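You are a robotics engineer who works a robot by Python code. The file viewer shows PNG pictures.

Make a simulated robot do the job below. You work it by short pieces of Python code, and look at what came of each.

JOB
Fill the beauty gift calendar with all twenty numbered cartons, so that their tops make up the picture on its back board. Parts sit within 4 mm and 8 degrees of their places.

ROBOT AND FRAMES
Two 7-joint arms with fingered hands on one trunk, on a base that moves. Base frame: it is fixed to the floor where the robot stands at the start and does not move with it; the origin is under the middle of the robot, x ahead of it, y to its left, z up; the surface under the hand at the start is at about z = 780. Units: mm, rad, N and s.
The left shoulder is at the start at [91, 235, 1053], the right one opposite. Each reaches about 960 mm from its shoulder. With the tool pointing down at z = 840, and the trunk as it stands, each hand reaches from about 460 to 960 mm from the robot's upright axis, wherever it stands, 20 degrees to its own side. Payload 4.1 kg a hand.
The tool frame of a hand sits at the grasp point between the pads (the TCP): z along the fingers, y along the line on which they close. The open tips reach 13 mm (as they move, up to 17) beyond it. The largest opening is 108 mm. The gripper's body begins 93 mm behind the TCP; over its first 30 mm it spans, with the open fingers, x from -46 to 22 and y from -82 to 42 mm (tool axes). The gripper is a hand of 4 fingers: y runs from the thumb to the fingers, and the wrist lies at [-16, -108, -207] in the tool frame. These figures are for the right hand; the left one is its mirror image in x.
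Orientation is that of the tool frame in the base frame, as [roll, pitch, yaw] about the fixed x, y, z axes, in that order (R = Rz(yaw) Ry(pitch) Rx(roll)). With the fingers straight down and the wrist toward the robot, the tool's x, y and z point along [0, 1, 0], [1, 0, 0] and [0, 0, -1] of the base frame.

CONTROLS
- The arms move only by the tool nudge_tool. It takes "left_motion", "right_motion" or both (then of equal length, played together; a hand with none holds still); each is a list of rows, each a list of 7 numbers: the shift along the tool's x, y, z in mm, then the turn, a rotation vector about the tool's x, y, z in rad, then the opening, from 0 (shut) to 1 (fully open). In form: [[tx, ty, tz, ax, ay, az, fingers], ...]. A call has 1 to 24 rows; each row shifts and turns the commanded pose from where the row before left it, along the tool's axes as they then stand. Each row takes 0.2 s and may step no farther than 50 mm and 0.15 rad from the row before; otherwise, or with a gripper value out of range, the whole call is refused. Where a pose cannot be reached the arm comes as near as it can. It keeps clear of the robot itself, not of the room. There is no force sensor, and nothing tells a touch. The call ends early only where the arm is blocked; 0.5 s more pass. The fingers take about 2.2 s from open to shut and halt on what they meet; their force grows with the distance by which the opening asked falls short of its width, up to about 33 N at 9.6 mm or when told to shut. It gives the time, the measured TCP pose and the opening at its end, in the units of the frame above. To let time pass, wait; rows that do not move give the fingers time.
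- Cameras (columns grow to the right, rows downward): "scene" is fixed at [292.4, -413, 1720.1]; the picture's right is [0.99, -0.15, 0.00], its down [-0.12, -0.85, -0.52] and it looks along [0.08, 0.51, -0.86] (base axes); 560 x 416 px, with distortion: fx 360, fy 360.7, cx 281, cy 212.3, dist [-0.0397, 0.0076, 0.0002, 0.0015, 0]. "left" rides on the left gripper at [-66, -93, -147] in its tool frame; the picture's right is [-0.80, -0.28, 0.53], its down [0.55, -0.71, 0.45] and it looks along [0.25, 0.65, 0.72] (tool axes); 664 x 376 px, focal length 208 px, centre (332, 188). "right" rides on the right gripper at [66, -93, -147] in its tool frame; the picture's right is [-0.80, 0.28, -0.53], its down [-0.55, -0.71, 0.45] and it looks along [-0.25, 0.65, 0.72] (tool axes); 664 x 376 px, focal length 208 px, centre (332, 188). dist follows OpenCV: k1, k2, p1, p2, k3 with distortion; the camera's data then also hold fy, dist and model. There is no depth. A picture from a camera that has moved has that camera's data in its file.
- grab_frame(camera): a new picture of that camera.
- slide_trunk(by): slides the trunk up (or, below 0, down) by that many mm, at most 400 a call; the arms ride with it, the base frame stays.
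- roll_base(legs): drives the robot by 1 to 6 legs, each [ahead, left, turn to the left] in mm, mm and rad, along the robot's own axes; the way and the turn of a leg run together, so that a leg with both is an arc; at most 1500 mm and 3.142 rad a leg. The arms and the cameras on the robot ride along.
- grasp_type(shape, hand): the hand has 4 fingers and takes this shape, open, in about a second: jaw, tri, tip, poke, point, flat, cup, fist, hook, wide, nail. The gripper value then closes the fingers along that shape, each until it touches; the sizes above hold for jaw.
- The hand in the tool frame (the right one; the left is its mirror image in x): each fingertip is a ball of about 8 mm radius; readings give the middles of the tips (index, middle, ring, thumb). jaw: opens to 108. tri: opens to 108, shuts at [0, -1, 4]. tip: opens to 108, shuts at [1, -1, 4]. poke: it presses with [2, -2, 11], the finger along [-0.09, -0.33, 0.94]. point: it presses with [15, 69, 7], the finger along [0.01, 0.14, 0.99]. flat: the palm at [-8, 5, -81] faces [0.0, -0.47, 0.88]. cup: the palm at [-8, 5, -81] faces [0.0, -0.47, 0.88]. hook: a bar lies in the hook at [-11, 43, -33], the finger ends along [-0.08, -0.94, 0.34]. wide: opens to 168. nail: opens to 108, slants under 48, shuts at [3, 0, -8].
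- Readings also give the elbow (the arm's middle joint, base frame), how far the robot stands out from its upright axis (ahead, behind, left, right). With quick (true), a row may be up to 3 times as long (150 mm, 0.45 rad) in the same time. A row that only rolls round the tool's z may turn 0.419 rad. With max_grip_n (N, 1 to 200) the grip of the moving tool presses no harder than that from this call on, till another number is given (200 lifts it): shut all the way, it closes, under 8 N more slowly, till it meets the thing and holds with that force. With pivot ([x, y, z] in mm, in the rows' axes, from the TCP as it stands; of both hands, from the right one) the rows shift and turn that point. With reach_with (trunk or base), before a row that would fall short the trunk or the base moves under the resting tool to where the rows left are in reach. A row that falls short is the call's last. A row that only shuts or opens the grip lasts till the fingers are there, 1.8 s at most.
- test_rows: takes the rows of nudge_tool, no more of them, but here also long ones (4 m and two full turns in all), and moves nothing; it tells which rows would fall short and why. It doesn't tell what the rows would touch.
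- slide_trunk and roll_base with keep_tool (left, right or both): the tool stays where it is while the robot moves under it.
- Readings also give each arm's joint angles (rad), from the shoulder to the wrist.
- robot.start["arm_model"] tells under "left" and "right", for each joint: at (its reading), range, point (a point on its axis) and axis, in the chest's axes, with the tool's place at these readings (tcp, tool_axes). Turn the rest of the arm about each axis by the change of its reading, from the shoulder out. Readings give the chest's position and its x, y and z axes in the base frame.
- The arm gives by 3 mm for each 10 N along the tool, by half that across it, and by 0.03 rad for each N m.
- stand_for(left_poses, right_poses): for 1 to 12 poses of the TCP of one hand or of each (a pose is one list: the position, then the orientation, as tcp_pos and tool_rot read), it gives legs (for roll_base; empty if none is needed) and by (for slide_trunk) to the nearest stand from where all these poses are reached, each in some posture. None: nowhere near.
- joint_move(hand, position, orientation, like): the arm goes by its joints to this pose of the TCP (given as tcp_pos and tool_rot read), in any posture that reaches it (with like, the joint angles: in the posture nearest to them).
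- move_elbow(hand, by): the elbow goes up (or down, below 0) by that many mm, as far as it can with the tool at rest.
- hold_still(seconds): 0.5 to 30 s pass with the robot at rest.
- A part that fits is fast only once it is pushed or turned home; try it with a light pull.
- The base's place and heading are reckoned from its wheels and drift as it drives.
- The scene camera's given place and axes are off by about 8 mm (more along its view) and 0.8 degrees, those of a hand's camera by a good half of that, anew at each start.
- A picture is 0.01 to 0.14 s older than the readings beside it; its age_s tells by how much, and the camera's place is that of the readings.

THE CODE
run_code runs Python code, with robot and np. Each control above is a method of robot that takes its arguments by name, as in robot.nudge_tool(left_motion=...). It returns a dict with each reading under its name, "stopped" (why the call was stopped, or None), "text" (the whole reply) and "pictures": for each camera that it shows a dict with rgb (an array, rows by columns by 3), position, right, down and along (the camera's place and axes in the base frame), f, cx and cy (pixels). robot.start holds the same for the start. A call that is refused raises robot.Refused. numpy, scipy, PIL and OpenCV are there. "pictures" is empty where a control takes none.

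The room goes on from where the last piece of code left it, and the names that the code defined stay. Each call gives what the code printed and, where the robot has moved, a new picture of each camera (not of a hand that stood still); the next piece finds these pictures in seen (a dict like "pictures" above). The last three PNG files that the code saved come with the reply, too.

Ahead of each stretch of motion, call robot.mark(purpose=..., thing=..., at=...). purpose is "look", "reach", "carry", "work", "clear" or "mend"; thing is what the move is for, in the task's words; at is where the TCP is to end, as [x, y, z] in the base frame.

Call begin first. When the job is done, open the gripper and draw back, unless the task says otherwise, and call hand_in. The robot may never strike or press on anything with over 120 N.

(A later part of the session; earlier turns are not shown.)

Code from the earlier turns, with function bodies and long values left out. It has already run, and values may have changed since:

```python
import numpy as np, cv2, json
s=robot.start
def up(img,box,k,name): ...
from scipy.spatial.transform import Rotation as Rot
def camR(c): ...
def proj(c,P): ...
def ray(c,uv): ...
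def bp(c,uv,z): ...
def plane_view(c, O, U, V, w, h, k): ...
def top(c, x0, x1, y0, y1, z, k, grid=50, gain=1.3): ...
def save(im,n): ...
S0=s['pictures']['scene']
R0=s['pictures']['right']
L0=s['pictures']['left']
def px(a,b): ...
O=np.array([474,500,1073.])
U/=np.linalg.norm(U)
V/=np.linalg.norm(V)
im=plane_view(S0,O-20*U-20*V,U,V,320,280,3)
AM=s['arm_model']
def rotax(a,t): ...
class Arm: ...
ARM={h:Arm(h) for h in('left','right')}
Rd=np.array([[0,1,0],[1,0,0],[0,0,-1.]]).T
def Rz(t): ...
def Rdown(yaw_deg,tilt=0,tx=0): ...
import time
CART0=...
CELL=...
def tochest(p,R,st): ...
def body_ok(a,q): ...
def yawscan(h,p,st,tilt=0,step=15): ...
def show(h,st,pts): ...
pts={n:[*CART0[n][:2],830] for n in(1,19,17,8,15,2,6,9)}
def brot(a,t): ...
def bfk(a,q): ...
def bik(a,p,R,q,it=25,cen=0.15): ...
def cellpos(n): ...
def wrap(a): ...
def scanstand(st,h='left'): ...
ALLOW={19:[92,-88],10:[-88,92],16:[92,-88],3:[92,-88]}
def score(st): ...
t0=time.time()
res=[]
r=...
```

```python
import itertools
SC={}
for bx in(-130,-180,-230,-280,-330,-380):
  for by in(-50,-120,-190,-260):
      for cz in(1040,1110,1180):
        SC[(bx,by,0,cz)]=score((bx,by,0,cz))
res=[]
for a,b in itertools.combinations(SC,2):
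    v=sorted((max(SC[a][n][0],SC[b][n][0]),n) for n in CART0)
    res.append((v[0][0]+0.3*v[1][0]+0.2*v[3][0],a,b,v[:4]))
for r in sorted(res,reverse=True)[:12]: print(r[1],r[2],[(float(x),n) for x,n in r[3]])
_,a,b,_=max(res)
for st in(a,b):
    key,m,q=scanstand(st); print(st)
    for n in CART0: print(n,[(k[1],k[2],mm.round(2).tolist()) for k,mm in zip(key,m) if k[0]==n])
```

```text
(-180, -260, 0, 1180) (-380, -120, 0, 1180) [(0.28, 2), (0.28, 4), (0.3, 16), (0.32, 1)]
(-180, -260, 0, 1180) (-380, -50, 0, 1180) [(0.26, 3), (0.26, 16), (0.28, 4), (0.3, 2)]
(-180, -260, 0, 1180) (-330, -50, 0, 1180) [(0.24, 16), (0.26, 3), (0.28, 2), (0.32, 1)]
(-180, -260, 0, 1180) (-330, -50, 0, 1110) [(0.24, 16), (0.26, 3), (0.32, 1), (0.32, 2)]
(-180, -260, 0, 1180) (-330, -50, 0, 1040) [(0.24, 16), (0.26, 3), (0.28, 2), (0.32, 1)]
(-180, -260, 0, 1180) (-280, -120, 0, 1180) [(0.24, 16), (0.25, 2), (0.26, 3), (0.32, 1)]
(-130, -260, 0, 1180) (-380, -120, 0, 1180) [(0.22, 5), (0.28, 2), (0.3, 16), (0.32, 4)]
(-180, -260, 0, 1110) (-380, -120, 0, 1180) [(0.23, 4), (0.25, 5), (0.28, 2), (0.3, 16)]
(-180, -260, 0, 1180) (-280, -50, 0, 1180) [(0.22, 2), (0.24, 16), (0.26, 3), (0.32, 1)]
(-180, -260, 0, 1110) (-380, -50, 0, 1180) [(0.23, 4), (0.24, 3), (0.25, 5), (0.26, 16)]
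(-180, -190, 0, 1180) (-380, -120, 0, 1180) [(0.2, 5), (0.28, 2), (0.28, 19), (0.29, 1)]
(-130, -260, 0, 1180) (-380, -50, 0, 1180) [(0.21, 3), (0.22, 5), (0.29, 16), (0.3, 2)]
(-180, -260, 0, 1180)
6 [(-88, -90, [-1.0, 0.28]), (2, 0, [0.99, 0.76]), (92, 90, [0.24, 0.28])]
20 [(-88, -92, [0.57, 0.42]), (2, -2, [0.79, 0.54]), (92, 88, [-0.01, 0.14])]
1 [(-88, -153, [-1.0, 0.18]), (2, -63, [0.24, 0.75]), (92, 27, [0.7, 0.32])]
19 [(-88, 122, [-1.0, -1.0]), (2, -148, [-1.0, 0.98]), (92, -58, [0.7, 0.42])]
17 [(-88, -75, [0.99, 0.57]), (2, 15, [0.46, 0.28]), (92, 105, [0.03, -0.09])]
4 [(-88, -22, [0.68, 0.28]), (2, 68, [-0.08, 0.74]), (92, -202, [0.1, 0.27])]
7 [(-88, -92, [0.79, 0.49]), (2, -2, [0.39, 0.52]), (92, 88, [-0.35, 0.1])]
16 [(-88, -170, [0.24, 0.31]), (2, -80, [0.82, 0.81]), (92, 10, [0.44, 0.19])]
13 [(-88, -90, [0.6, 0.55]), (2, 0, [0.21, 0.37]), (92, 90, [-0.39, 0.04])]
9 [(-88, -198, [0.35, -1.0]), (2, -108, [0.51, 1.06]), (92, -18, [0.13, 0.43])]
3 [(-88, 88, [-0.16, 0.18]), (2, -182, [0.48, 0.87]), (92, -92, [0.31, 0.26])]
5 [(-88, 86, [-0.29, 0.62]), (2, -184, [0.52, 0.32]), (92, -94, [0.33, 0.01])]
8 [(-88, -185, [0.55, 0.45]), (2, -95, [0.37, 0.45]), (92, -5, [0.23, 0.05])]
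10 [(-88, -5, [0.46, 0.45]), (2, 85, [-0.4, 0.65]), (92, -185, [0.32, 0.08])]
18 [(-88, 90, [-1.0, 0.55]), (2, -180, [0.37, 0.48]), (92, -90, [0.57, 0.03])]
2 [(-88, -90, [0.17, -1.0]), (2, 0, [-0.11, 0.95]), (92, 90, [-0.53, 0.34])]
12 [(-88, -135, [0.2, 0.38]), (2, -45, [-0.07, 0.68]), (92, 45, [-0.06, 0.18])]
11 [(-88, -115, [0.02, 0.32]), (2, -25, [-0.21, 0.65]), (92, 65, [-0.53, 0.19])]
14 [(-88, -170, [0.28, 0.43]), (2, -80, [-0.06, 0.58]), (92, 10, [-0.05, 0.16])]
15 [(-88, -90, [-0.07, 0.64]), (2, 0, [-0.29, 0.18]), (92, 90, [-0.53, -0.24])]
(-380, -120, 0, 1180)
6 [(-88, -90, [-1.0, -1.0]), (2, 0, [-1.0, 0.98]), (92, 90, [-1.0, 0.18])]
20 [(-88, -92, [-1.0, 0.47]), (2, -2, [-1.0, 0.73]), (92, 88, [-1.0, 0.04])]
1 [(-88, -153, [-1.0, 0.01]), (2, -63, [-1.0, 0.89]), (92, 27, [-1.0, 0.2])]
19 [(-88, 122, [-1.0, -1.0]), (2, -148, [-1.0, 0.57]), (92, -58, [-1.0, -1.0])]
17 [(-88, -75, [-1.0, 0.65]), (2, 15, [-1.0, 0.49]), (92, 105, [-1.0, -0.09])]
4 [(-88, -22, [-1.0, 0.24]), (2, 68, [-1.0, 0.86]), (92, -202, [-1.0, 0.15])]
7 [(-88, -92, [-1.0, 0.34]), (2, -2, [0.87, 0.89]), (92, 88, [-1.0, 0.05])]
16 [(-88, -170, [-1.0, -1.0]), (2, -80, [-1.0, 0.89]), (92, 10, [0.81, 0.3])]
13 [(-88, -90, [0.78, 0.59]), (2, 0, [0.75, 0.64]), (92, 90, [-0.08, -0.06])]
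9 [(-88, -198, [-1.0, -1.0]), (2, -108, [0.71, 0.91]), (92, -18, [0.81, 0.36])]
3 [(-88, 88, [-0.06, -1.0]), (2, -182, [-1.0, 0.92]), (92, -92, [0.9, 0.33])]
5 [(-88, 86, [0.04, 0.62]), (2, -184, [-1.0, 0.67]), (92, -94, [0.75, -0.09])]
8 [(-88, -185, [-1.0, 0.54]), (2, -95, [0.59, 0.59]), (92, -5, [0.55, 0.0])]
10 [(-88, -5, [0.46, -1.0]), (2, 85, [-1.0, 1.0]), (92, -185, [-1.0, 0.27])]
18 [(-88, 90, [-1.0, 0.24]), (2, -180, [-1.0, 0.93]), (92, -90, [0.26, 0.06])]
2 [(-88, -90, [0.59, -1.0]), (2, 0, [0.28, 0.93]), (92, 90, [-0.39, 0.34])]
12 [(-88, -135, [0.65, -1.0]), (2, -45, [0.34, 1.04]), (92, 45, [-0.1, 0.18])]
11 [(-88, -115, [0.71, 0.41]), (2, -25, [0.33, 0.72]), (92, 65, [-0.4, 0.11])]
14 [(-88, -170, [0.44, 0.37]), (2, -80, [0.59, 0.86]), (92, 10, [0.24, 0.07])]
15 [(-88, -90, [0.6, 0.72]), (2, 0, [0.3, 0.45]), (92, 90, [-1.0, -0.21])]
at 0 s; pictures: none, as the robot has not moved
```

```python
LOG=[]
def keep(r,tag):
    LOG.append((tag,r)); return r
def snap(tag,cams=('scene','left','right')):
    out={}
    for c in cams:
        r=robot.grab_frame(camera=c); out[c]=r['pictures'][c]; out['r']=r
    LOG.append((tag,out)); return out
robot.mark(purpose='reach',thing='numbered cartons on the tray',at=[250,102,1209])
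r=robot.slide_trunk(by=140); print(r['text'])
P1=snap('up'); print(P1['r'].keys())
print(P1['r']['text'])
```

```text
clock: 2.3
left_tcp_pos: [592.0, 223.3, 1210.7]
left_tool_rot: [-3.14, 0.0, 1.572]
left_finger_gap: 107.6
left_shape: jaw
left_fingertips: [[-8.4, 60.8, 4.6], [9.7, 61.7, 4.2], [28.2, 62.0, -0.1], [7.2, -61.6, 2.4]]
left_joint angles: [1.292, 1.082, -0.548, 2.18, 1.29, -1.888, 1.192]
left_elbow: [369.7, 497.4, 1219.0]
right_tcp_pos: [544.8, -264.6, 1231.0]
right_tool_rot: [-3.138, 0.002, 1.571]
right_finger_gap: 107.5
right_shape: jaw
right_fingertips: [[8.5, 61.0, 3.8], [-9.4, 61.8, 4.1], [-27.9, 62.6, -1.0], [-7.2, -61.3, 2.6]]
right_joint angles: [1.374, 1.309, -0.546, 1.871, -1.717, 1.772, -2.327]
right_elbow: [310.9, -539.7, 1271.1]
trunk travel left (down, up): [-685.0, 255.0]
robot x, y, heading: [-1.7, -0.9, -0.005]
stands out: [673.0, 289.0, 576.0, 621.0]
chest position: [5.2, -0.3, 1177.8]
chest axes: [[1.0, 0.0, -0.0042], [0.0, 1.0, 0.0003], [0.0042, -0.0003, 1.0]]
dict_keys(['stopped', 'text', 'taken', 'pictures'])
taken
at 2 s; pictures: scene, right, left
```

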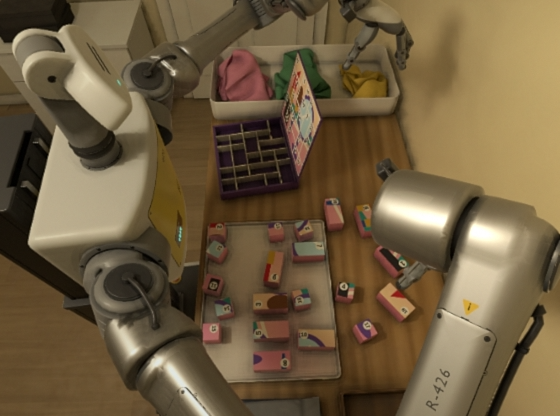

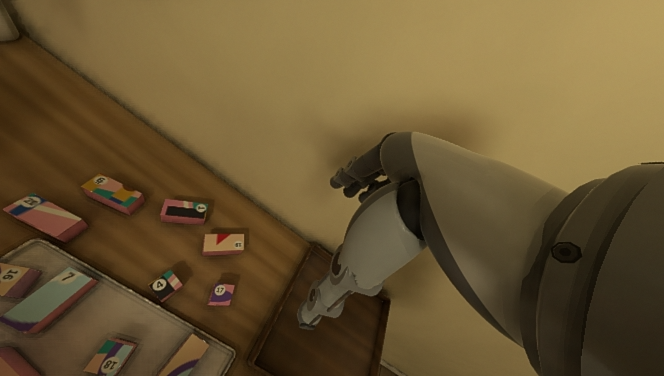

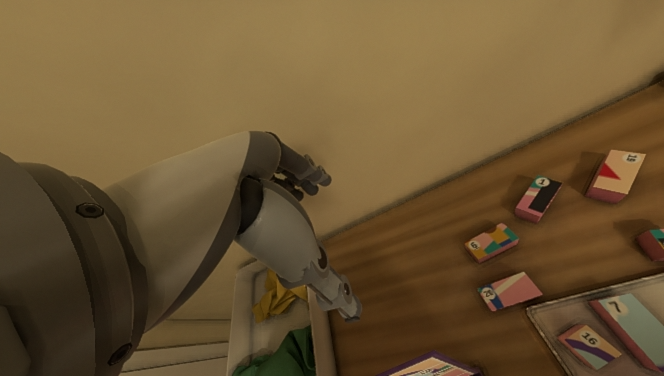

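```python
r=robot.roll_base(legs=[[-340,-120,0]]); print(r['text']); CUR=r
P2=snap('B0'); print(r['pictures'].keys())
print({k:v for k,v in P2['left'].items() if k!='rgb'})
```

```text
clock: 5.2
left_tcp_pos: [243.6, 107.5, 1209.6]
left_tool_rot: [-3.14, -0.001, 1.579]
left_finger_gap: 107.6
left_shape: jaw
left_fingertips: [[-8.4, 60.8, 4.6], [9.7, 61.7, 4.2], [28.2, 62.0, -0.1], [7.2, -61.6, 2.4]]
left_joint angles: [1.293, 1.082, -0.548, 2.18, 1.292, -1.89, 1.192]
left_elbow: [21.1, 380.2, 1221.5]
right_tcp_pos: [201.3, -379.5, 1231.9]
right_tool_rot: [-3.142, 0.0, 1.58]
right_finger_gap: 107.5
right_shape: jaw
right_fingertips: [[8.5, 61.0, 3.8], [-9.4, 61.8, 4.1], [-27.9, 62.6, -1.0], [-7.2, -61.3, 2.6]]
right_joint angles: [1.375, 1.309, -0.546, 1.869, -1.717, 1.772, -2.328]
right_elbow: [-28.6, -652.3, 1275.5]
trunk travel left (down, up): [-685.0, 255.0]
robot x, y, heading: [-347.8, -117.2, 0.01]
stands out: [673.0, 289.0, 576.0, 621.0]
chest position: [-341.0, -118.6, 1178.7]
chest axes: [[1.0, 0.009, -0.0041], [-0.009, 1.0, 0.0003], [0.0041, -0.0002, 1.0]]
dict_keys([])
{'position': array([ 150.9,   41.8, 1358.5]), 'right': array([-0.2762, -0.8009, -0.5314]), 'down': array([-0.7125,  0.5416, -0.446 ]), 'along': array([ 0.645 ,  0.2554, -0.7202]), 'f': 207.6, 'cx': 332.0, 'cy': 188.0, 'age_s': 0.038}
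at 5 s; pictures: scene, right, left
```

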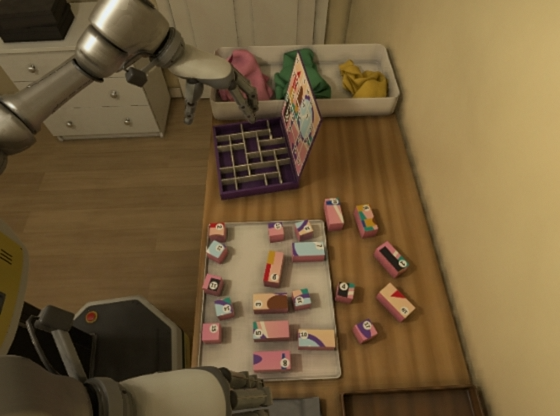

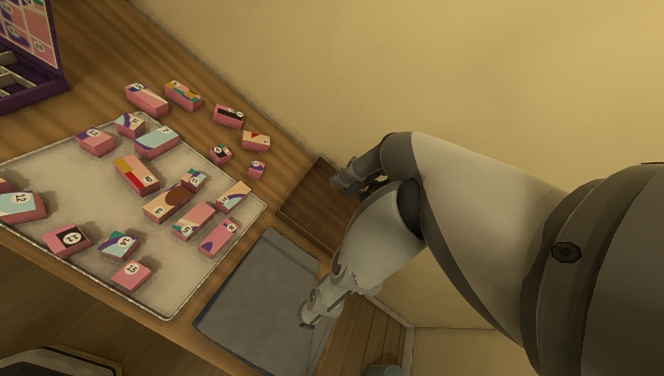

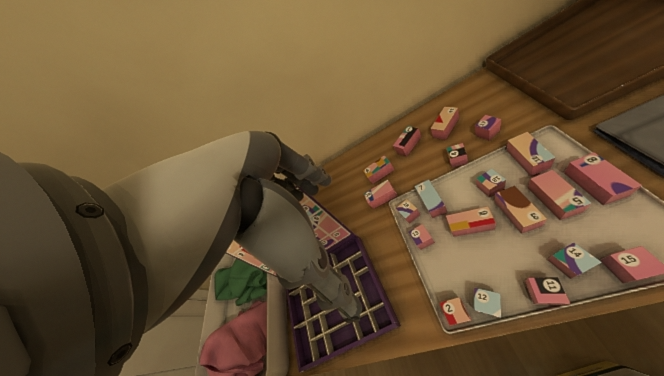

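```python
def Rrpy(a): return Rot.from_euler('xyz',a).as_matrix()
for tag,rr,pp in(('start',s,s['pictures']),('up',None,P1),('B0',CUR,P2)):
    if rr is None: continue
    for h in('left','right'):
        R=Rrpy(rr[h+'_tool_rot']); c=pp[h]
        print(tag,h,(R.T@(c['position']-rr[h+'_tcp_pos'])).round(2),(camR(c)@R).round(4).tolist())
save(top(P2['scene'],110,700,-340,170,822,2),'a.png')
save(top(P2['left'],110,700,-340,170,822,2),'b.png')
save(top(P2['right'],110,700,-340,170,822,2),'c.png')
```

```text
start left [ -66.48  -94.52 -148.92] [[-0.7959, -0.2836, 0.5348], [0.5515, -0.7041, 0.4473], [0.2498, 0.6509, 0.7169]]
start right [  66.72  -93.72 -147.38] [[-0.7987, 0.2825, -0.5312], [-0.5483, -0.7055, 0.4492], [-0.2478, 0.65, 0.7184]]
B0 left [ -64.79  -93.47 -148.82] [[-0.7991, -0.2819, 0.5311], [0.547, -0.7073, 0.4477], [0.2494, 0.6482, 0.7194]]
B0 right [  65.44  -91.44 -148.54] [[-0.798, 0.2838, -0.5316], [-0.5485, -0.7074, 0.446], [-0.2494, 0.6474, 0.7201]]
at 5 s; pictures: a.png, b.png, c.png
```

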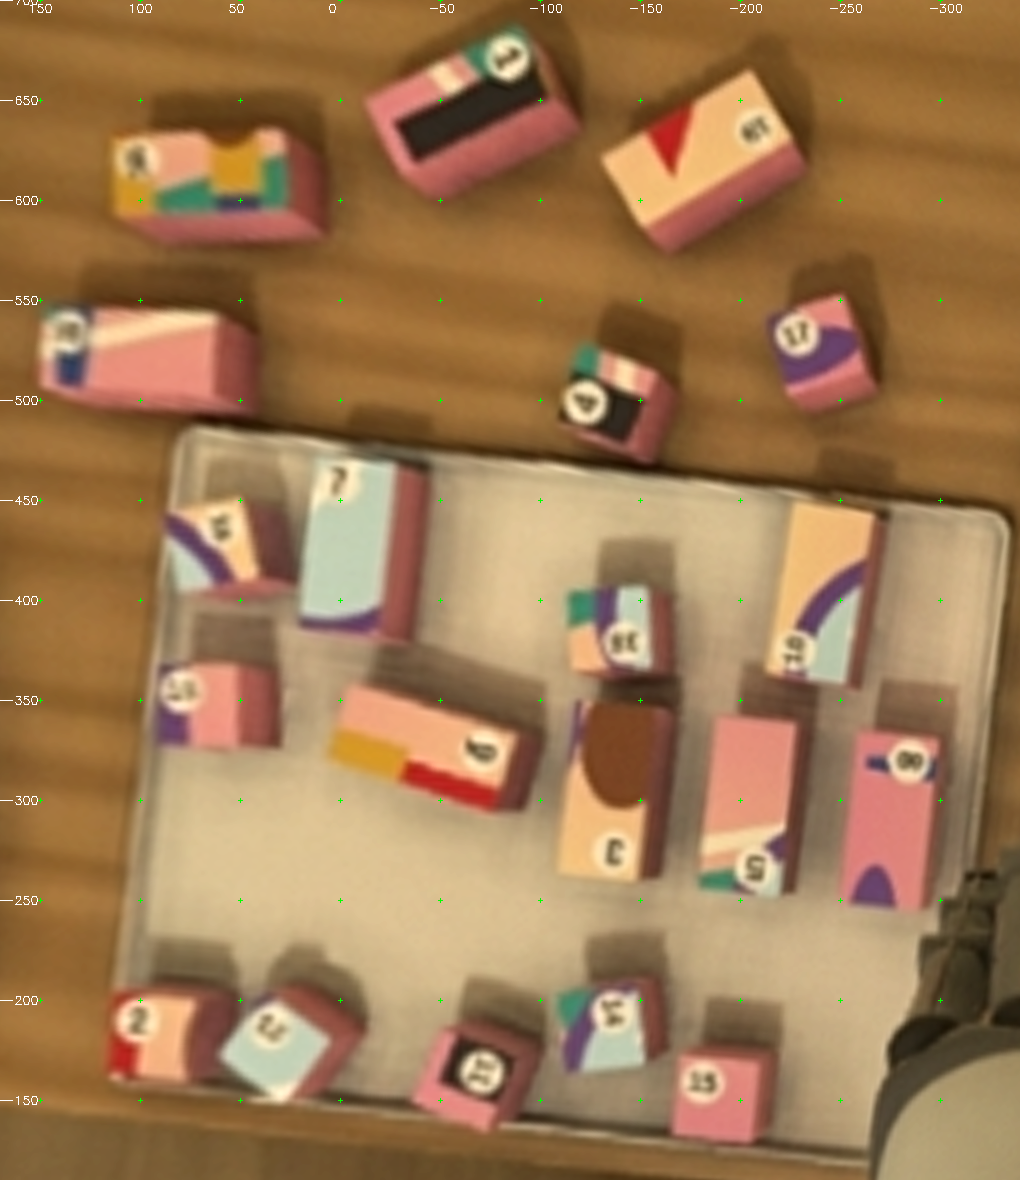

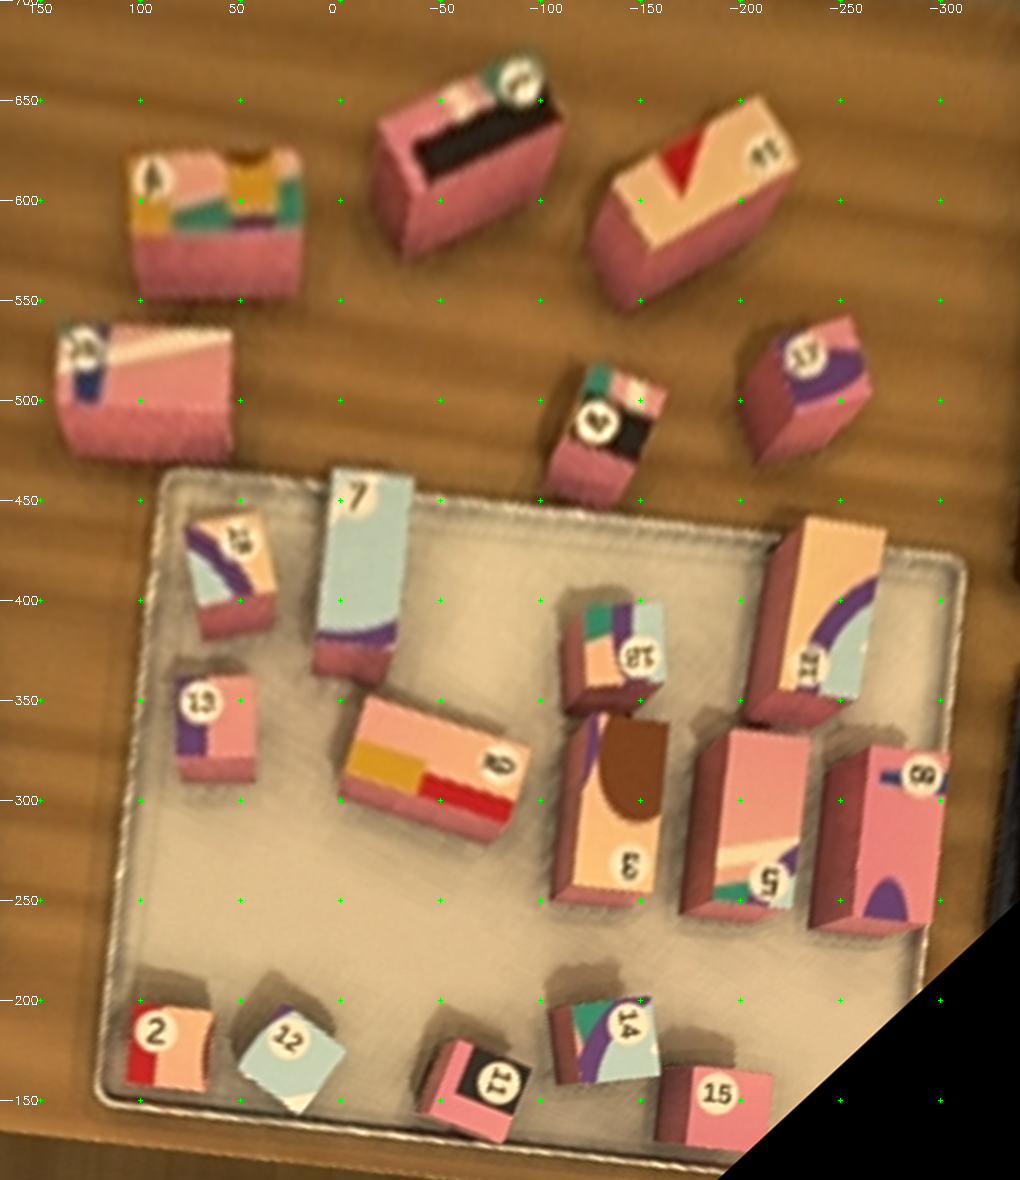

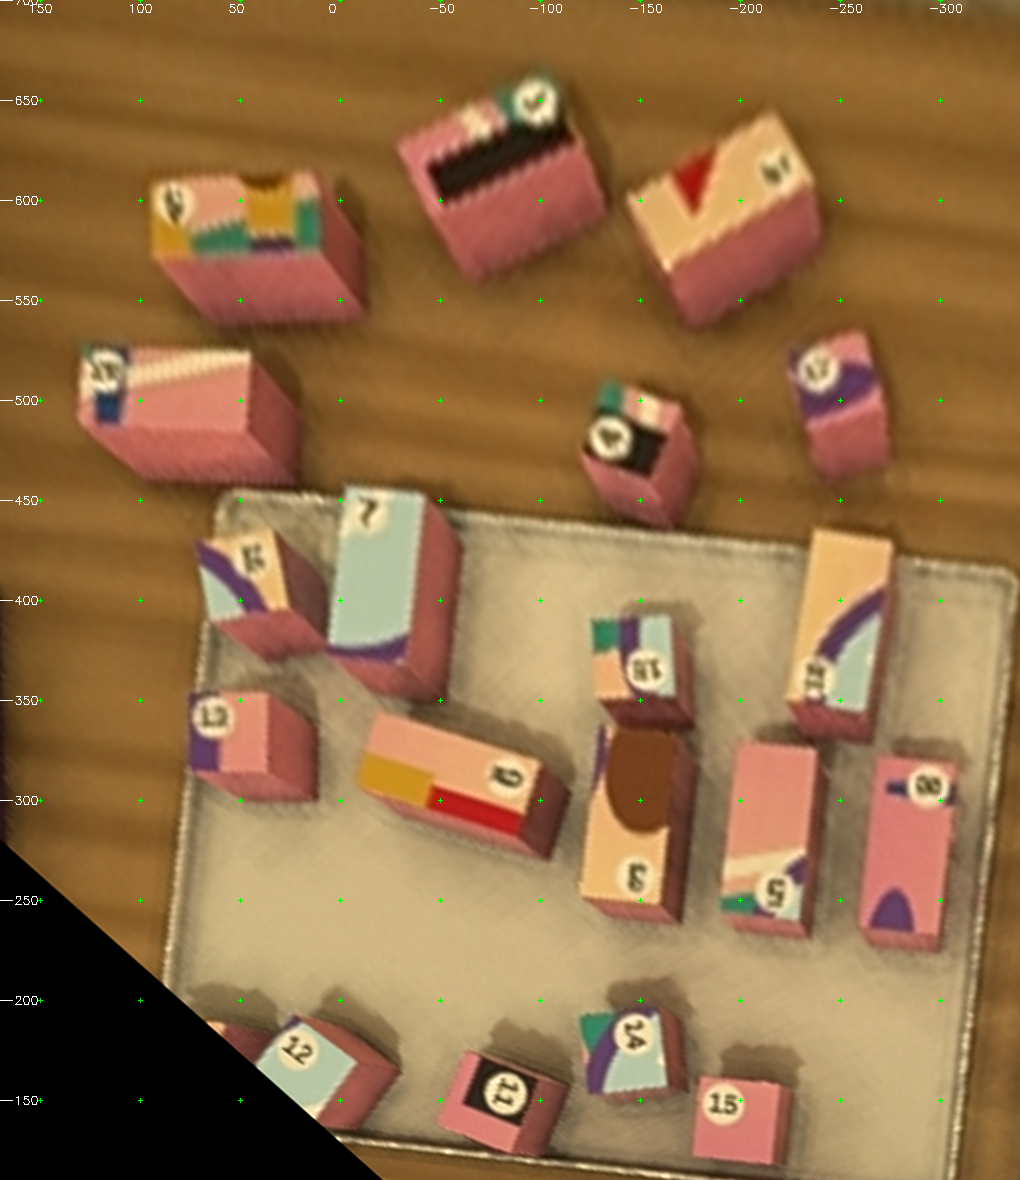

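```python
from scipy.optimize import least_squares
from scipy.ndimage import map_coordinates, gaussian_filter
from scipy.sparse import lil_matrix
INIT={6:(604.5,62,2),20:(516,97,-2),1:(640,-65,-63),19:(614,-183,-149),17:(517.5,-241,18),4:(494,-139,68),7:(420,-12.5,-6),16:(420,54.5,-80),13:(342,62.5,1),9:(319,-48.5,-108),3:(298.5,-140,175),5:(291,-211,175),8:(282.5,-281.5,-95),10:(396,-246,82),18:(378,-142,-177),2:(176,86,-1),12:(170.5,24,-41),11:(154.5,-73.5,-110),14:(180,-137.5,-83),15:(145,-195,-3)}
ONTABLE={6,20,1,19,17,4}
# parameter store: name -> value, prior mean, prior sigma
PV={};PM={};PS={}
def addp(n,v,sig,mean=None):
    PV[n]=np.atleast_1d(np.array(v,float)); PM[n]=PV[n].copy() if mean is None else np.array(mean,float); PS[n]=np.broadcast_to(np.array(sig,float),PV[n].shape).copy()
for h in('left','right'): addp('m_'+h,np.zeros(6),[3,3,3,.006,.006,.006])
addp('m_scene',np.zeros(6),[8,8,12,.014,.014,.014])
addp('st0',np.zeros(3),[10,10,.015]); addp('stB',np.zeros(3),[1e-3,1e-3,1e-6])
addp('dim',[40,86,42],[3,3,6]); addp('z',[780,782],[6,6])
for n,v in INIT.items(): addp('c%d'%n,[v[0],v[1],np.radians(v[2])],[50,50,.5])
def csize(n,P=PV):
    r,c,h,w=CELL[n]; d=P['dim']; return np.array([d[1] if h==2 else d[0],d[1] if w==2 else d[0],d[2]])
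def cbox(n,P=PV):
    c=P['c%d'%n]; sz=csize(n,P); z=P['z'][0 if n in ONTABLE else 1]
    return np.array([c[0],c[1],z+sz[2]/2]),Rz(c[2]),sz/2
def rv(v): return Rot.from_rotvec(v).as_matrix()
def vcam(v,P=PV):
    c=v['cam']; R=camR(c).T; p=np.array(c['position'],float)
    u,_,vt=np.linalg.svd(R);R=u@vt
    if v['h']!='scene':
        e=P['v_'+v['id']]; p=p+e[:3]; R=rv(e[3:])@R
    m=P['m_'+v['h']]; p=p+R@m[:3]; R=R@rv(m[3:])
    if v['h']!='scene':
        o=P[v['st']]; Q=Rz(o[2]); p=Q@p+[o[0],o[1],0]; R=Q@R
    d=dict(c); d['position']=p; d['right'],d['down'],d['along']=R.T
    return d
HM={}
m=np.zeros((376,664),np.uint8); cv2.fillPoly(m,[np.array([(0,145),(75,175),(140,163),(250,125),(280,128),(338,170),(336,190),(312,205),(335,265),(368,305),(362,328),(322,316),(268,270),(235,248),(150,335),(125,376),(0,376)])],1); HM['left']=m.astype(bool); HM['right']=HM['left'][:,::-1]
VIEWS={}
def addview(id,h,cam,st,carts,mask=None):
    v=dict(id=id,h=h,cam=cam,st=st,carts=list(carts),mask=mask if mask is not None else HM.get(h))
    v['f']=gaussian_filter(cam['rgb'].astype(float),(0.5,0.5,0))
    if h!='scene': addp('v_'+id,np.zeros(6),[.7,.7,.7,.0015,.0015,.0015])
    VIEWS[id]=v; return v
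def occluded(C,pts,boxes,shr=0.4):
    occ=np.zeros(len(pts),bool)
    for c,R,hs in boxes:
        o=(C-c)@R; d=(pts-C)@R; d=np.where(np.abs(d)<1e-9,1e-9,d); h=np.maximum(hs-shr,0.2)
        t1=(-h-o)/d;t2=(h-o)/d; tn=np.minimum(t1,t2).max(1);tf=np.maximum(t1,t2).min(1)
        occ|=(tn<tf)&(tn<0.999)&(tf>0)
    return occ
BE=[]  # unit box edges: (a,b,kind)
for sx,sy,ex,ey in((1,1,1,-1),(1,-1,-1,-1),(-1,-1,-1,1),(-1,1,1,1)):
    BE+= [((sx,sy,1),(ex,ey,1),'t'),((sx,sy,-1),(ex,ey,-1),'b'),((sx,sy,-1),(sx,sy,1),'v')]
def boxsamples(cam,box,others,mask,kinds='tvb',sp=3.0):
    c,R,hs=box; U=[];T=[];K=[]
    for a,b,k in BE:
        if k not in kinds: continue
        a=np.array(a,float);b=np.array(b,float); uv=proj(cam,[c+R@(a*hs),c+R@(b*hs)]); L=np.linalg.norm(uv[1]-uv[0])
        if L<6 or L>400: continue
        n=max(1,int((L-4)/sp)); t=(2+(np.arange(n)+.5)*(L-4)/n)/L
        U+=list(a+(b-a)*t[:,None]);T+=[(b-a)/2]*n;K+=[k]*n
    if not U: return None
    U=np.array(U);T=np.array(T);K=np.array(K); X=c+(U*hs)@R.T
    uv=proj(cam,X); tt=proj(cam,X+T@R.T)-uv; tt/=np.linalg.norm(tt,axis=1)[:,None]+1e-12
    H,W=cam['rgb'].shape[:2]; ok=(uv[:,0]>4)&(uv[:,0]<W-5)&(uv[:,1]>4)&(uv[:,1]<H-5)
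    ok&=~occluded(cam['position'],X,[box],0.05)&~occluded(cam['position'],X,others,-1.5)
    if mask is not None:
        i=np.clip(uv.round().astype(int),0,[W-1,H-1]); ok&=~mask[i[:,1],i[:,0]]
    return U[ok],uv[ok],tt[ok],K[ok]
def profiles(f,uv,tt,rng,st=0.25):
    nn=np.c_[-tt[:,1],tt[:,0]]; d=np.arange(-rng-1,rng+1.01,st); acc=0
    for o in(-1,0,1):
        p=uv[:,None]+o*tt[:,None]+d[None,:,None]*nn[:,None]
        acc=acc+np.stack([map_coordinates(f[...,k],[p[...,1],p[...,0]],order=1,mode='nearest') for k in range(3)],-1)
    return d,acc/3,nn
def findedge(f,uv,tt,rng):
    d,pr,nn=profiles(f,uv,tt,rng)
    g=np.linalg.norm(pr[:,4:]-pr[:,:-4],axis=2); d=d[2:-2]; g=gaussian_filter(g,(0,1.2))
    pk=(g[:,1:-1]>=g[:,:-2])&(g[:,1:-1]>g[:,2:]); sc=np.sqrt(g[:,1:-1])*pk*np.exp(-0.5*(d[1:-1]/(0.7*rng))**2)*(g[:,1:-1]>5)
    i=sc.argmax(1)+1; r=np.arange(len(i)); a,b,c=g[r,i-1],g[r,i],g[r,i+1]
    off=d[i]+0.25*0.5*(a-c)/np.minimum(a-2*b+c,-1e-9)
    return uv+off[:,None]*nn,nn,np.clip(b/25,0,1)*(sc.max(1)>0)
def measure(v,rng):
    cam=vcam(v); B={n:cbox(n) for n in v['carts']}; M=[]
    for n in v['carts']:
        r=boxsamples(cam,B[n],[B[k] for k in B if k!=n]+v.get('occ',[]),v['mask'])
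        if r is None or len(r[0])==0: continue
        U,uv,tt,K=r; q,nn,w=findedge(v['f'],uv,tt,rng); w=w*np.where(K=='t',1,0.6)
        M.append((('c',n),U,q,nn,w))
    v['M']=M
def objpts(key,U,P,v):
    if key[0]=='c':
        c,R,hs=cbox(key[1],P); return c+(U*hs)@R.T
def vres(v,P):
    if not v['M']: return np.zeros(0)
    cam=vcam(v,P); X=np.concatenate([objpts(m[0],m[1],P,v) for m in v['M']]); uv=proj(cam,X)
    return ((uv-np.concatenate([m[2] for m in v['M']]))*np.concatenate([m[3] for m in v['M']])).sum(1)
def vdeps(v):
    d=['m_'+v['h'],'dim','z']+(['v_'+v['id'],v['st']] if v['h']!='scene' else [])
    for m in v['M']:
        d+= ['c%d'%m[0][1]] if m[0][0]=='c' else list(m[0][2])
    return set(d)
def solve(ids,free,it=3,sig=0.6,cau=0.5,verbose=True):
    free=[n for n in free if n in PV]; off={};k=0
    for n in free: off[n]=k;k+=len(PV[n])
    for _ in range(it):
        H=np.zeros((k,k));g=np.zeros(k);allr=[]
        for id in ids:
            v=VIEWS[id]
            if not v['M']: continue
            r=vres(v,PV); w=np.concatenate([m[4] for m in v['M']]); allr.append(r[w>0.3]); w=w/(1+(r/cau)**2)/sig**2
            cols=[];J=[]
            for n in vdeps(v):
                if n not in off: continue
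                for j in range(len(PV[n])):
                    e=1e-5; o=PV[n][j]; PV[n][j]=o+e; J.append((vres(v,PV)-r)/e); PV[n][j]=o; cols.append(off[n]+j)
            if not cols: continue
            J=np.array(J).T; H[np.ix_(cols,cols)]+=J.T@(J*w[:,None]); g[cols]+=J.T@(w*r)
        for n in free:
            sl=slice(off[n],off[n]+len(PV[n])); H[sl,sl]+=np.diag(1/PS[n]**2); g[sl]+=(PV[n]-PM[n])/PS[n]**2
        dx=-np.linalg.solve(H,g)
        for n in free: PV[n]+=dx[off[n]:off[n]+len(PV[n])]
    if verbose: print('med res',np.median(np.abs(np.concatenate(allr))).round(3))
    C=np.sqrt(np.diag(np.linalg.inv(H))); return {n:C[off[n]:off[n]+len(PV[n])] for n in free}
def drawbox(im,cam,box,k,org,col=(0,255,0),kinds='tvb'):
    c,R,hs=box
    for a,b,kk in BE:
        if kk not in kinds: continue
        X=np.array([c+R@(np.array(a)*hs),c+R@(np.array(b)*hs)])
        if occluded(cam['position'],X.mean(0)[None],[box],0.05)[0]: continue
        uv=(proj(cam,X)-org+0.5)*k-0.5
        if np.abs(uv).max()<5000: cv2.line(im,tuple((uv[0]*16).astype(int).tolist()),tuple((uv[1]*16).astype(int).tolist()),col,1,cv2.LINE_AA,4)
def overlay(v,box=None,k=2,gain=1.2,extra=()):
    cam=vcam(v); img=cam['rgb']; x0,y0,x1,y1=box or(0,0,img.shape[1],img.shape[0])
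    im=np.clip(cv2.resize(img[y0:y1,x0:x1],None,fx=k,fy=k,interpolation=cv2.INTER_CUBIC)*gain,0,255).astype(np.uint8)
    for n in v['carts']: drawbox(im,cam,cbox(n),k,np.array([x0,y0]))
    for b in extra: drawbox(im,cam,b,k,np.array([x0,y0]),(0,255,255))
    return im
ALL=list(INIT)
addview('S','scene',P2['scene'],None,ALL)
for id,h,c,st in(('L0','left',L0,'st0'),('R0','right',R0,'st0'),('L1','left',P1['left'],'st0'),('R1','right',P1['right'],'st0'),('L2','left',P2['left'],'stB'),('R2','right',P2['right'],'stB')): addview(id,h,c,st,ALL)
# coarse start from the shifts seen in the top views
def coarse(v,dx,dy):
    cam=vcam(v); X=np.array([[*INIT[n][:2],822] for n in ALL]); uv=proj(cam,X+[dx,dy,0]); 
    nm='m_'+v['h']
    def f(x):
        PV[nm]=x; return np.r_[(proj(vcam(v),X)-uv).ravel(),x/PS[nm]]
    PV[nm]=least_squares(f,np.zeros(6),x_scale=PS[nm]).x
coarse(VIEWS['S'],8,7); coarse(VIEWS['R2'],-7,-8)
t0=time.time()
for rng in(4,3,2.5):
    for id in('S','L2','R2'): measure(VIEWS[id],rng)
    solve(['S','L2','R2'],list(PV),it=2,cau=1)
for rng in(4,3,2,1.5,1.5):
    for v in VIEWS.values(): measure(v,rng)
    sg=solve(list(VIEWS),list(PV),it=2,cau=rng/3)
for n in('m_left','m_right','m_scene','st0','dim','z'): print(n,PV[n].round(4),sg[n].round(4))
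print(time.time()-t0)
save(overlay(VIEWS['L2'],(340,90,664,340),4),'a.png'); save(overlay(VIEWS['R0'],(0,110,300,376),4),'b.png'); save(overlay(VIEWS['S'],(190,190,430,390),5),'c.png')
```

```text
med res 0.255
med res 0.188
med res 0.184
med res 0.3
med res 0.218
med res 0.177
med res 0.161
med res 0.158
m_left [-1.5088e+00  8.2320e-01 -3.2760e-01  5.0000e-04  2.2000e-03 -3.4000e-03] [2.197  2.1562 2.0463 0.0025 0.0022 0.003 ]
m_right [ 1.4897 -0.7324  0.4931  0.0079 -0.0018  0.008 ] [2.1912 2.1121 2.0496 0.0024 0.0023 0.0029]
m_scene [-5.4839e+00  7.6727e+00  3.9351e+00  0.0000e+00 -3.0000e-04  2.3000e-03] [3.3479e+00 3.3447e+00 3.0176e+00 2.9000e-03 3.2000e-03 3.6000e-03]
st0 [-2.6810e+00 -1.0521e+00  1.9000e-03] [1.6988e+00 1.7166e+00 1.5000e-03]
dim [39.7826 85.6736 44.042 ] [0.166  0.3599 0.2955]
z [777.6308 781.4912] [2.6121 2.5979]
6.489025831222534
at 5 s; pictures: a.png, b.png, c.png
```

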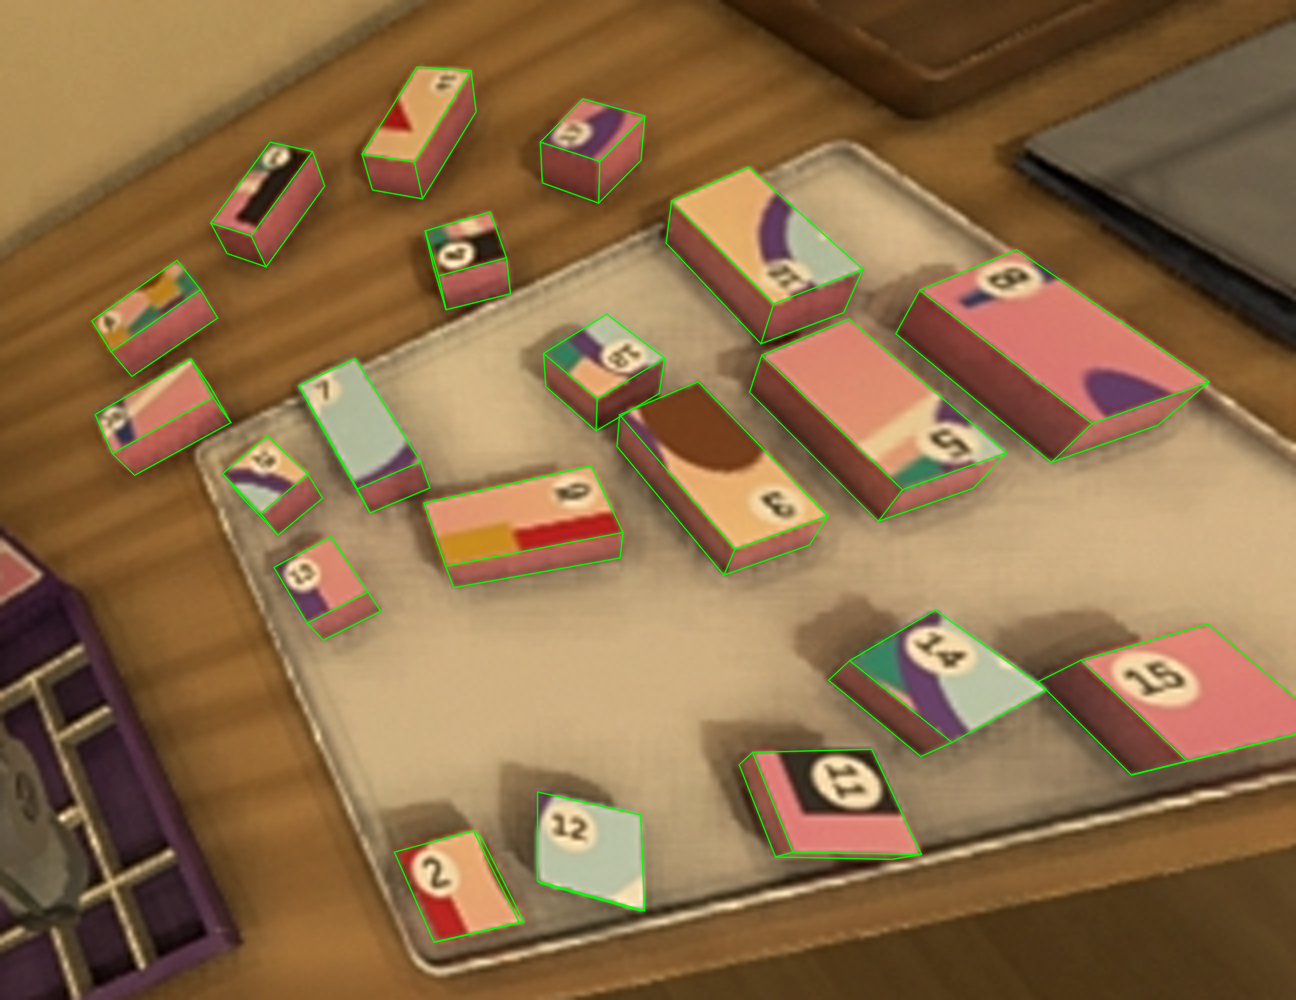

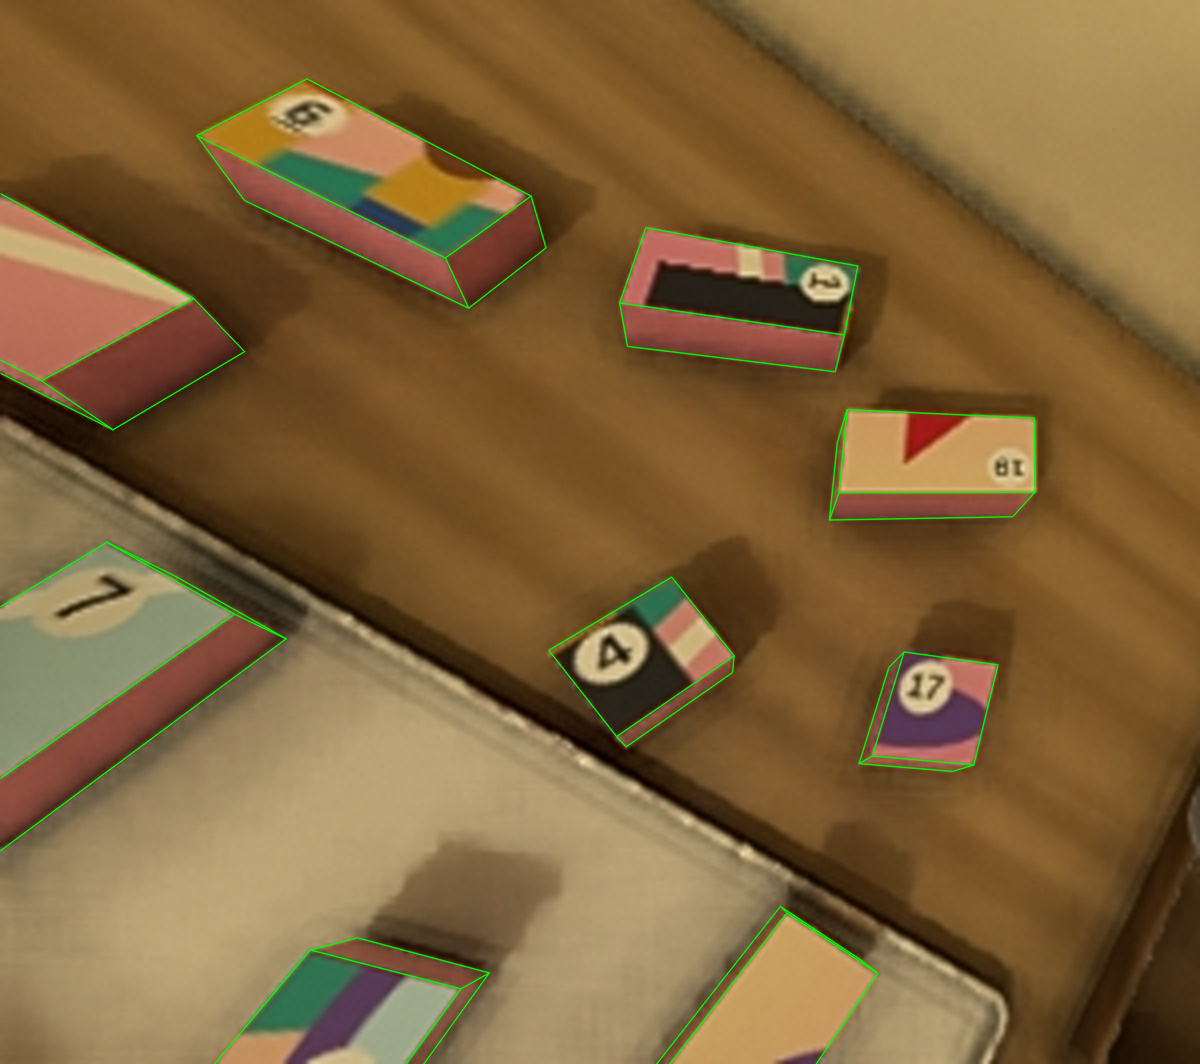

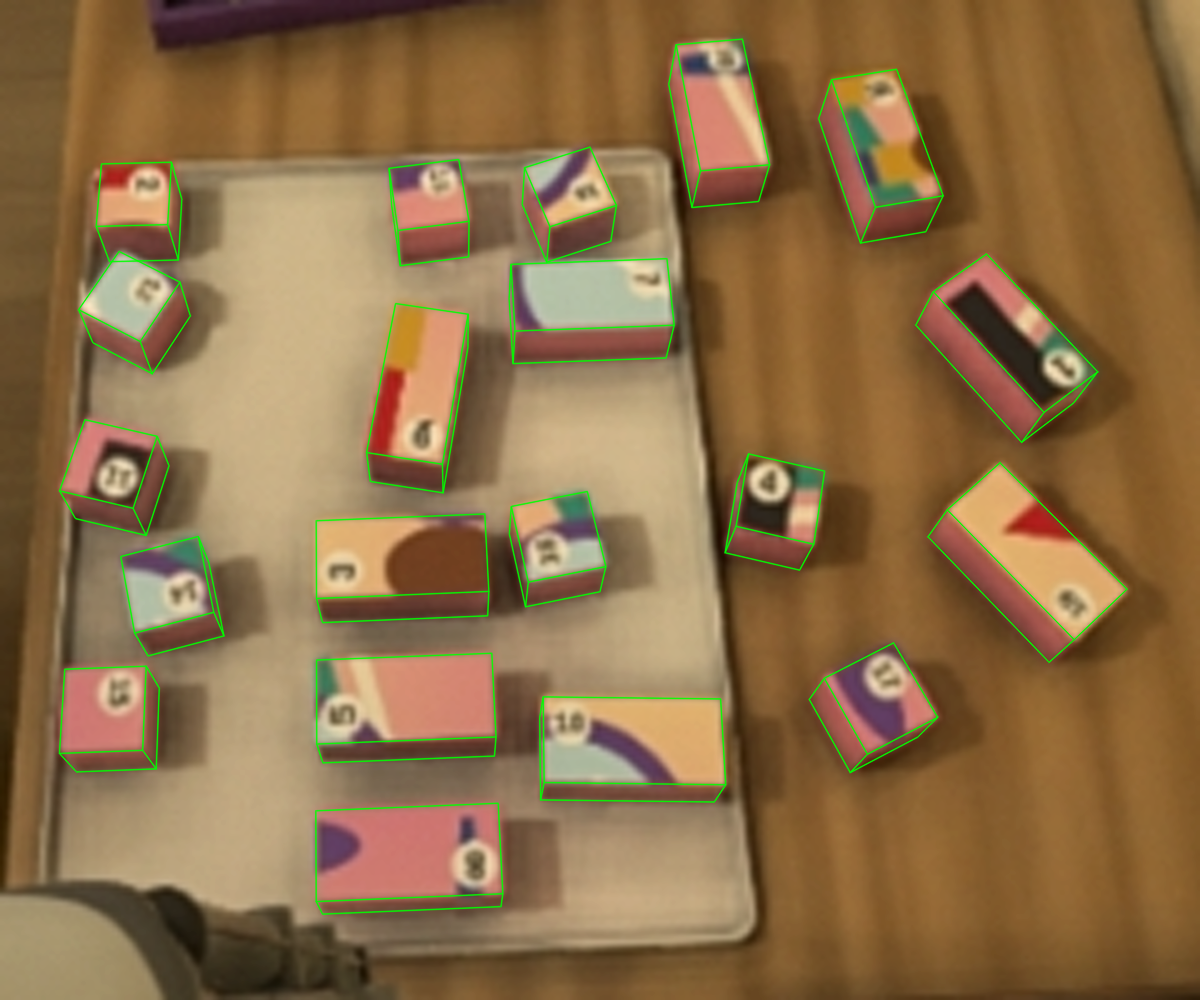

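```python
np.set_printoptions(suppress=True,linewidth=160)
def tex(v,n,k=4):
    c,R,hs=cbox(n); cam=vcam(v)
    return plane_view(cam,c+R@(hs*[1,1,1]),-R[:,1],-R[:,0],2*hs[1],2*hs[0],k)
k=3; mos=np.zeros((5*46*k,6*46*k,3),np.uint8)
for n in ALL:
    t=tex(VIEWS['R0'] if n in(6,1,19,17,4) else VIEWS['L0'] if n==20 else VIEWS['R2'] if n in(14,15) else VIEWS['L2'],n,k); r,c,h,w=CELL[n]
    mos[(r*46+3)*k:(r*46+3)*k+t.shape[0],(c*46+3)*k:(c*46+3)*k+t.shape[1]]=t
save(mos,'a.png')
addp('cal',[306,354,np.radians(1.8)],[30,30,.2]); addp('cd',[46,814,2],[.5,10,.01])
G=np.zeros((5,6),int)
for n,(r,c,h,w) in CELL.items(): G[r:r+h,c:c+w]=n
SEG=[]  # in cell units, u ahead, v left
for r in range(5):
    for c in range(6):
        if c<5 and G[r,c]!=G[r,c+1]: SEG.append(((2.5-r,2-c),(1.5-r,2-c)))
        if r<4 and G[r,c]!=G[r+1,c]: SEG.append(((1.5-r,3-c),(1.5-r,2-c)))
SEG=np.array(SEG,float)
def calX(U,P=PV):
    # U: u,v in cells, du,dv in mm, dz in mm from divider top
    U=np.atleast_2d(U); c=P['cal']; p=P['cd']
    return np.c_[U[:,0]*p[0]+U[:,2],U[:,1]*p[0]+U[:,3],U[:,4]]@Rz(c[2]).T+[c[0],c[1],p[1]]
def drawcal(im,cam,k,org,col=(0,255,255)):
    for a,b in SEG:
        uv=(proj(cam,calX([[*a,0,0,0],[*b,0,0,0]]))-org+.5)*k-.5
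        if np.abs(uv).max()<5000: cv2.line(im,tuple((uv[0]*16).astype(int).tolist()),tuple((uv[1]*16).astype(int).tolist()),col,1,cv2.LINE_AA,4)
def ovc(v,box,k,gain=1.3,extra=()):
    im=overlay(v,box,k,gain,extra); drawcal(im,vcam(v),k,np.array(box[:2])); return im
save(ovc(VIEWS['L2'],(270,170,420,376),5),'b.png'); save(ovc(VIEWS['S'],(200,45,330,205),6),'c.png')
for n in ALL: print(n,PV['c%d'%n][:2].round(1),np.degrees(PV['c%d'%n][2]).round(1))
```

```text
6 [605.1  61.9] 2.1
20 [516.7  97.7] -2.8
1 [641.3 -66.3] -63.5
19 [ 615.9 -183.9] -149.5
17 [ 518.4 -243.5] 16.9
4 [ 494.  -138.3] 67.7
7 [419.  -12.5] -6.3
16 [419.3  54.9] -78.9
13 [340.   61.5] -0.3
9 [318.9 -48.9] -107.6
3 [ 297.8 -140.3] 173.9
5 [ 290.2 -210.1] 173.8
8 [ 282.1 -279.8] -96.1
10 [ 395.2 -245.8] 80.8
18 [ 377.3 -142. ] -177.1
2 [176.5  86.4] -6.9
12 [170.3  23.8] -36.4
11 [154.3 -70.1] -111.7
14 [ 179.8 -137.6] -83.3
15 [ 145.1 -194.3] -6.1
at 5 s; pictures: a.png, b.png, c.png
```

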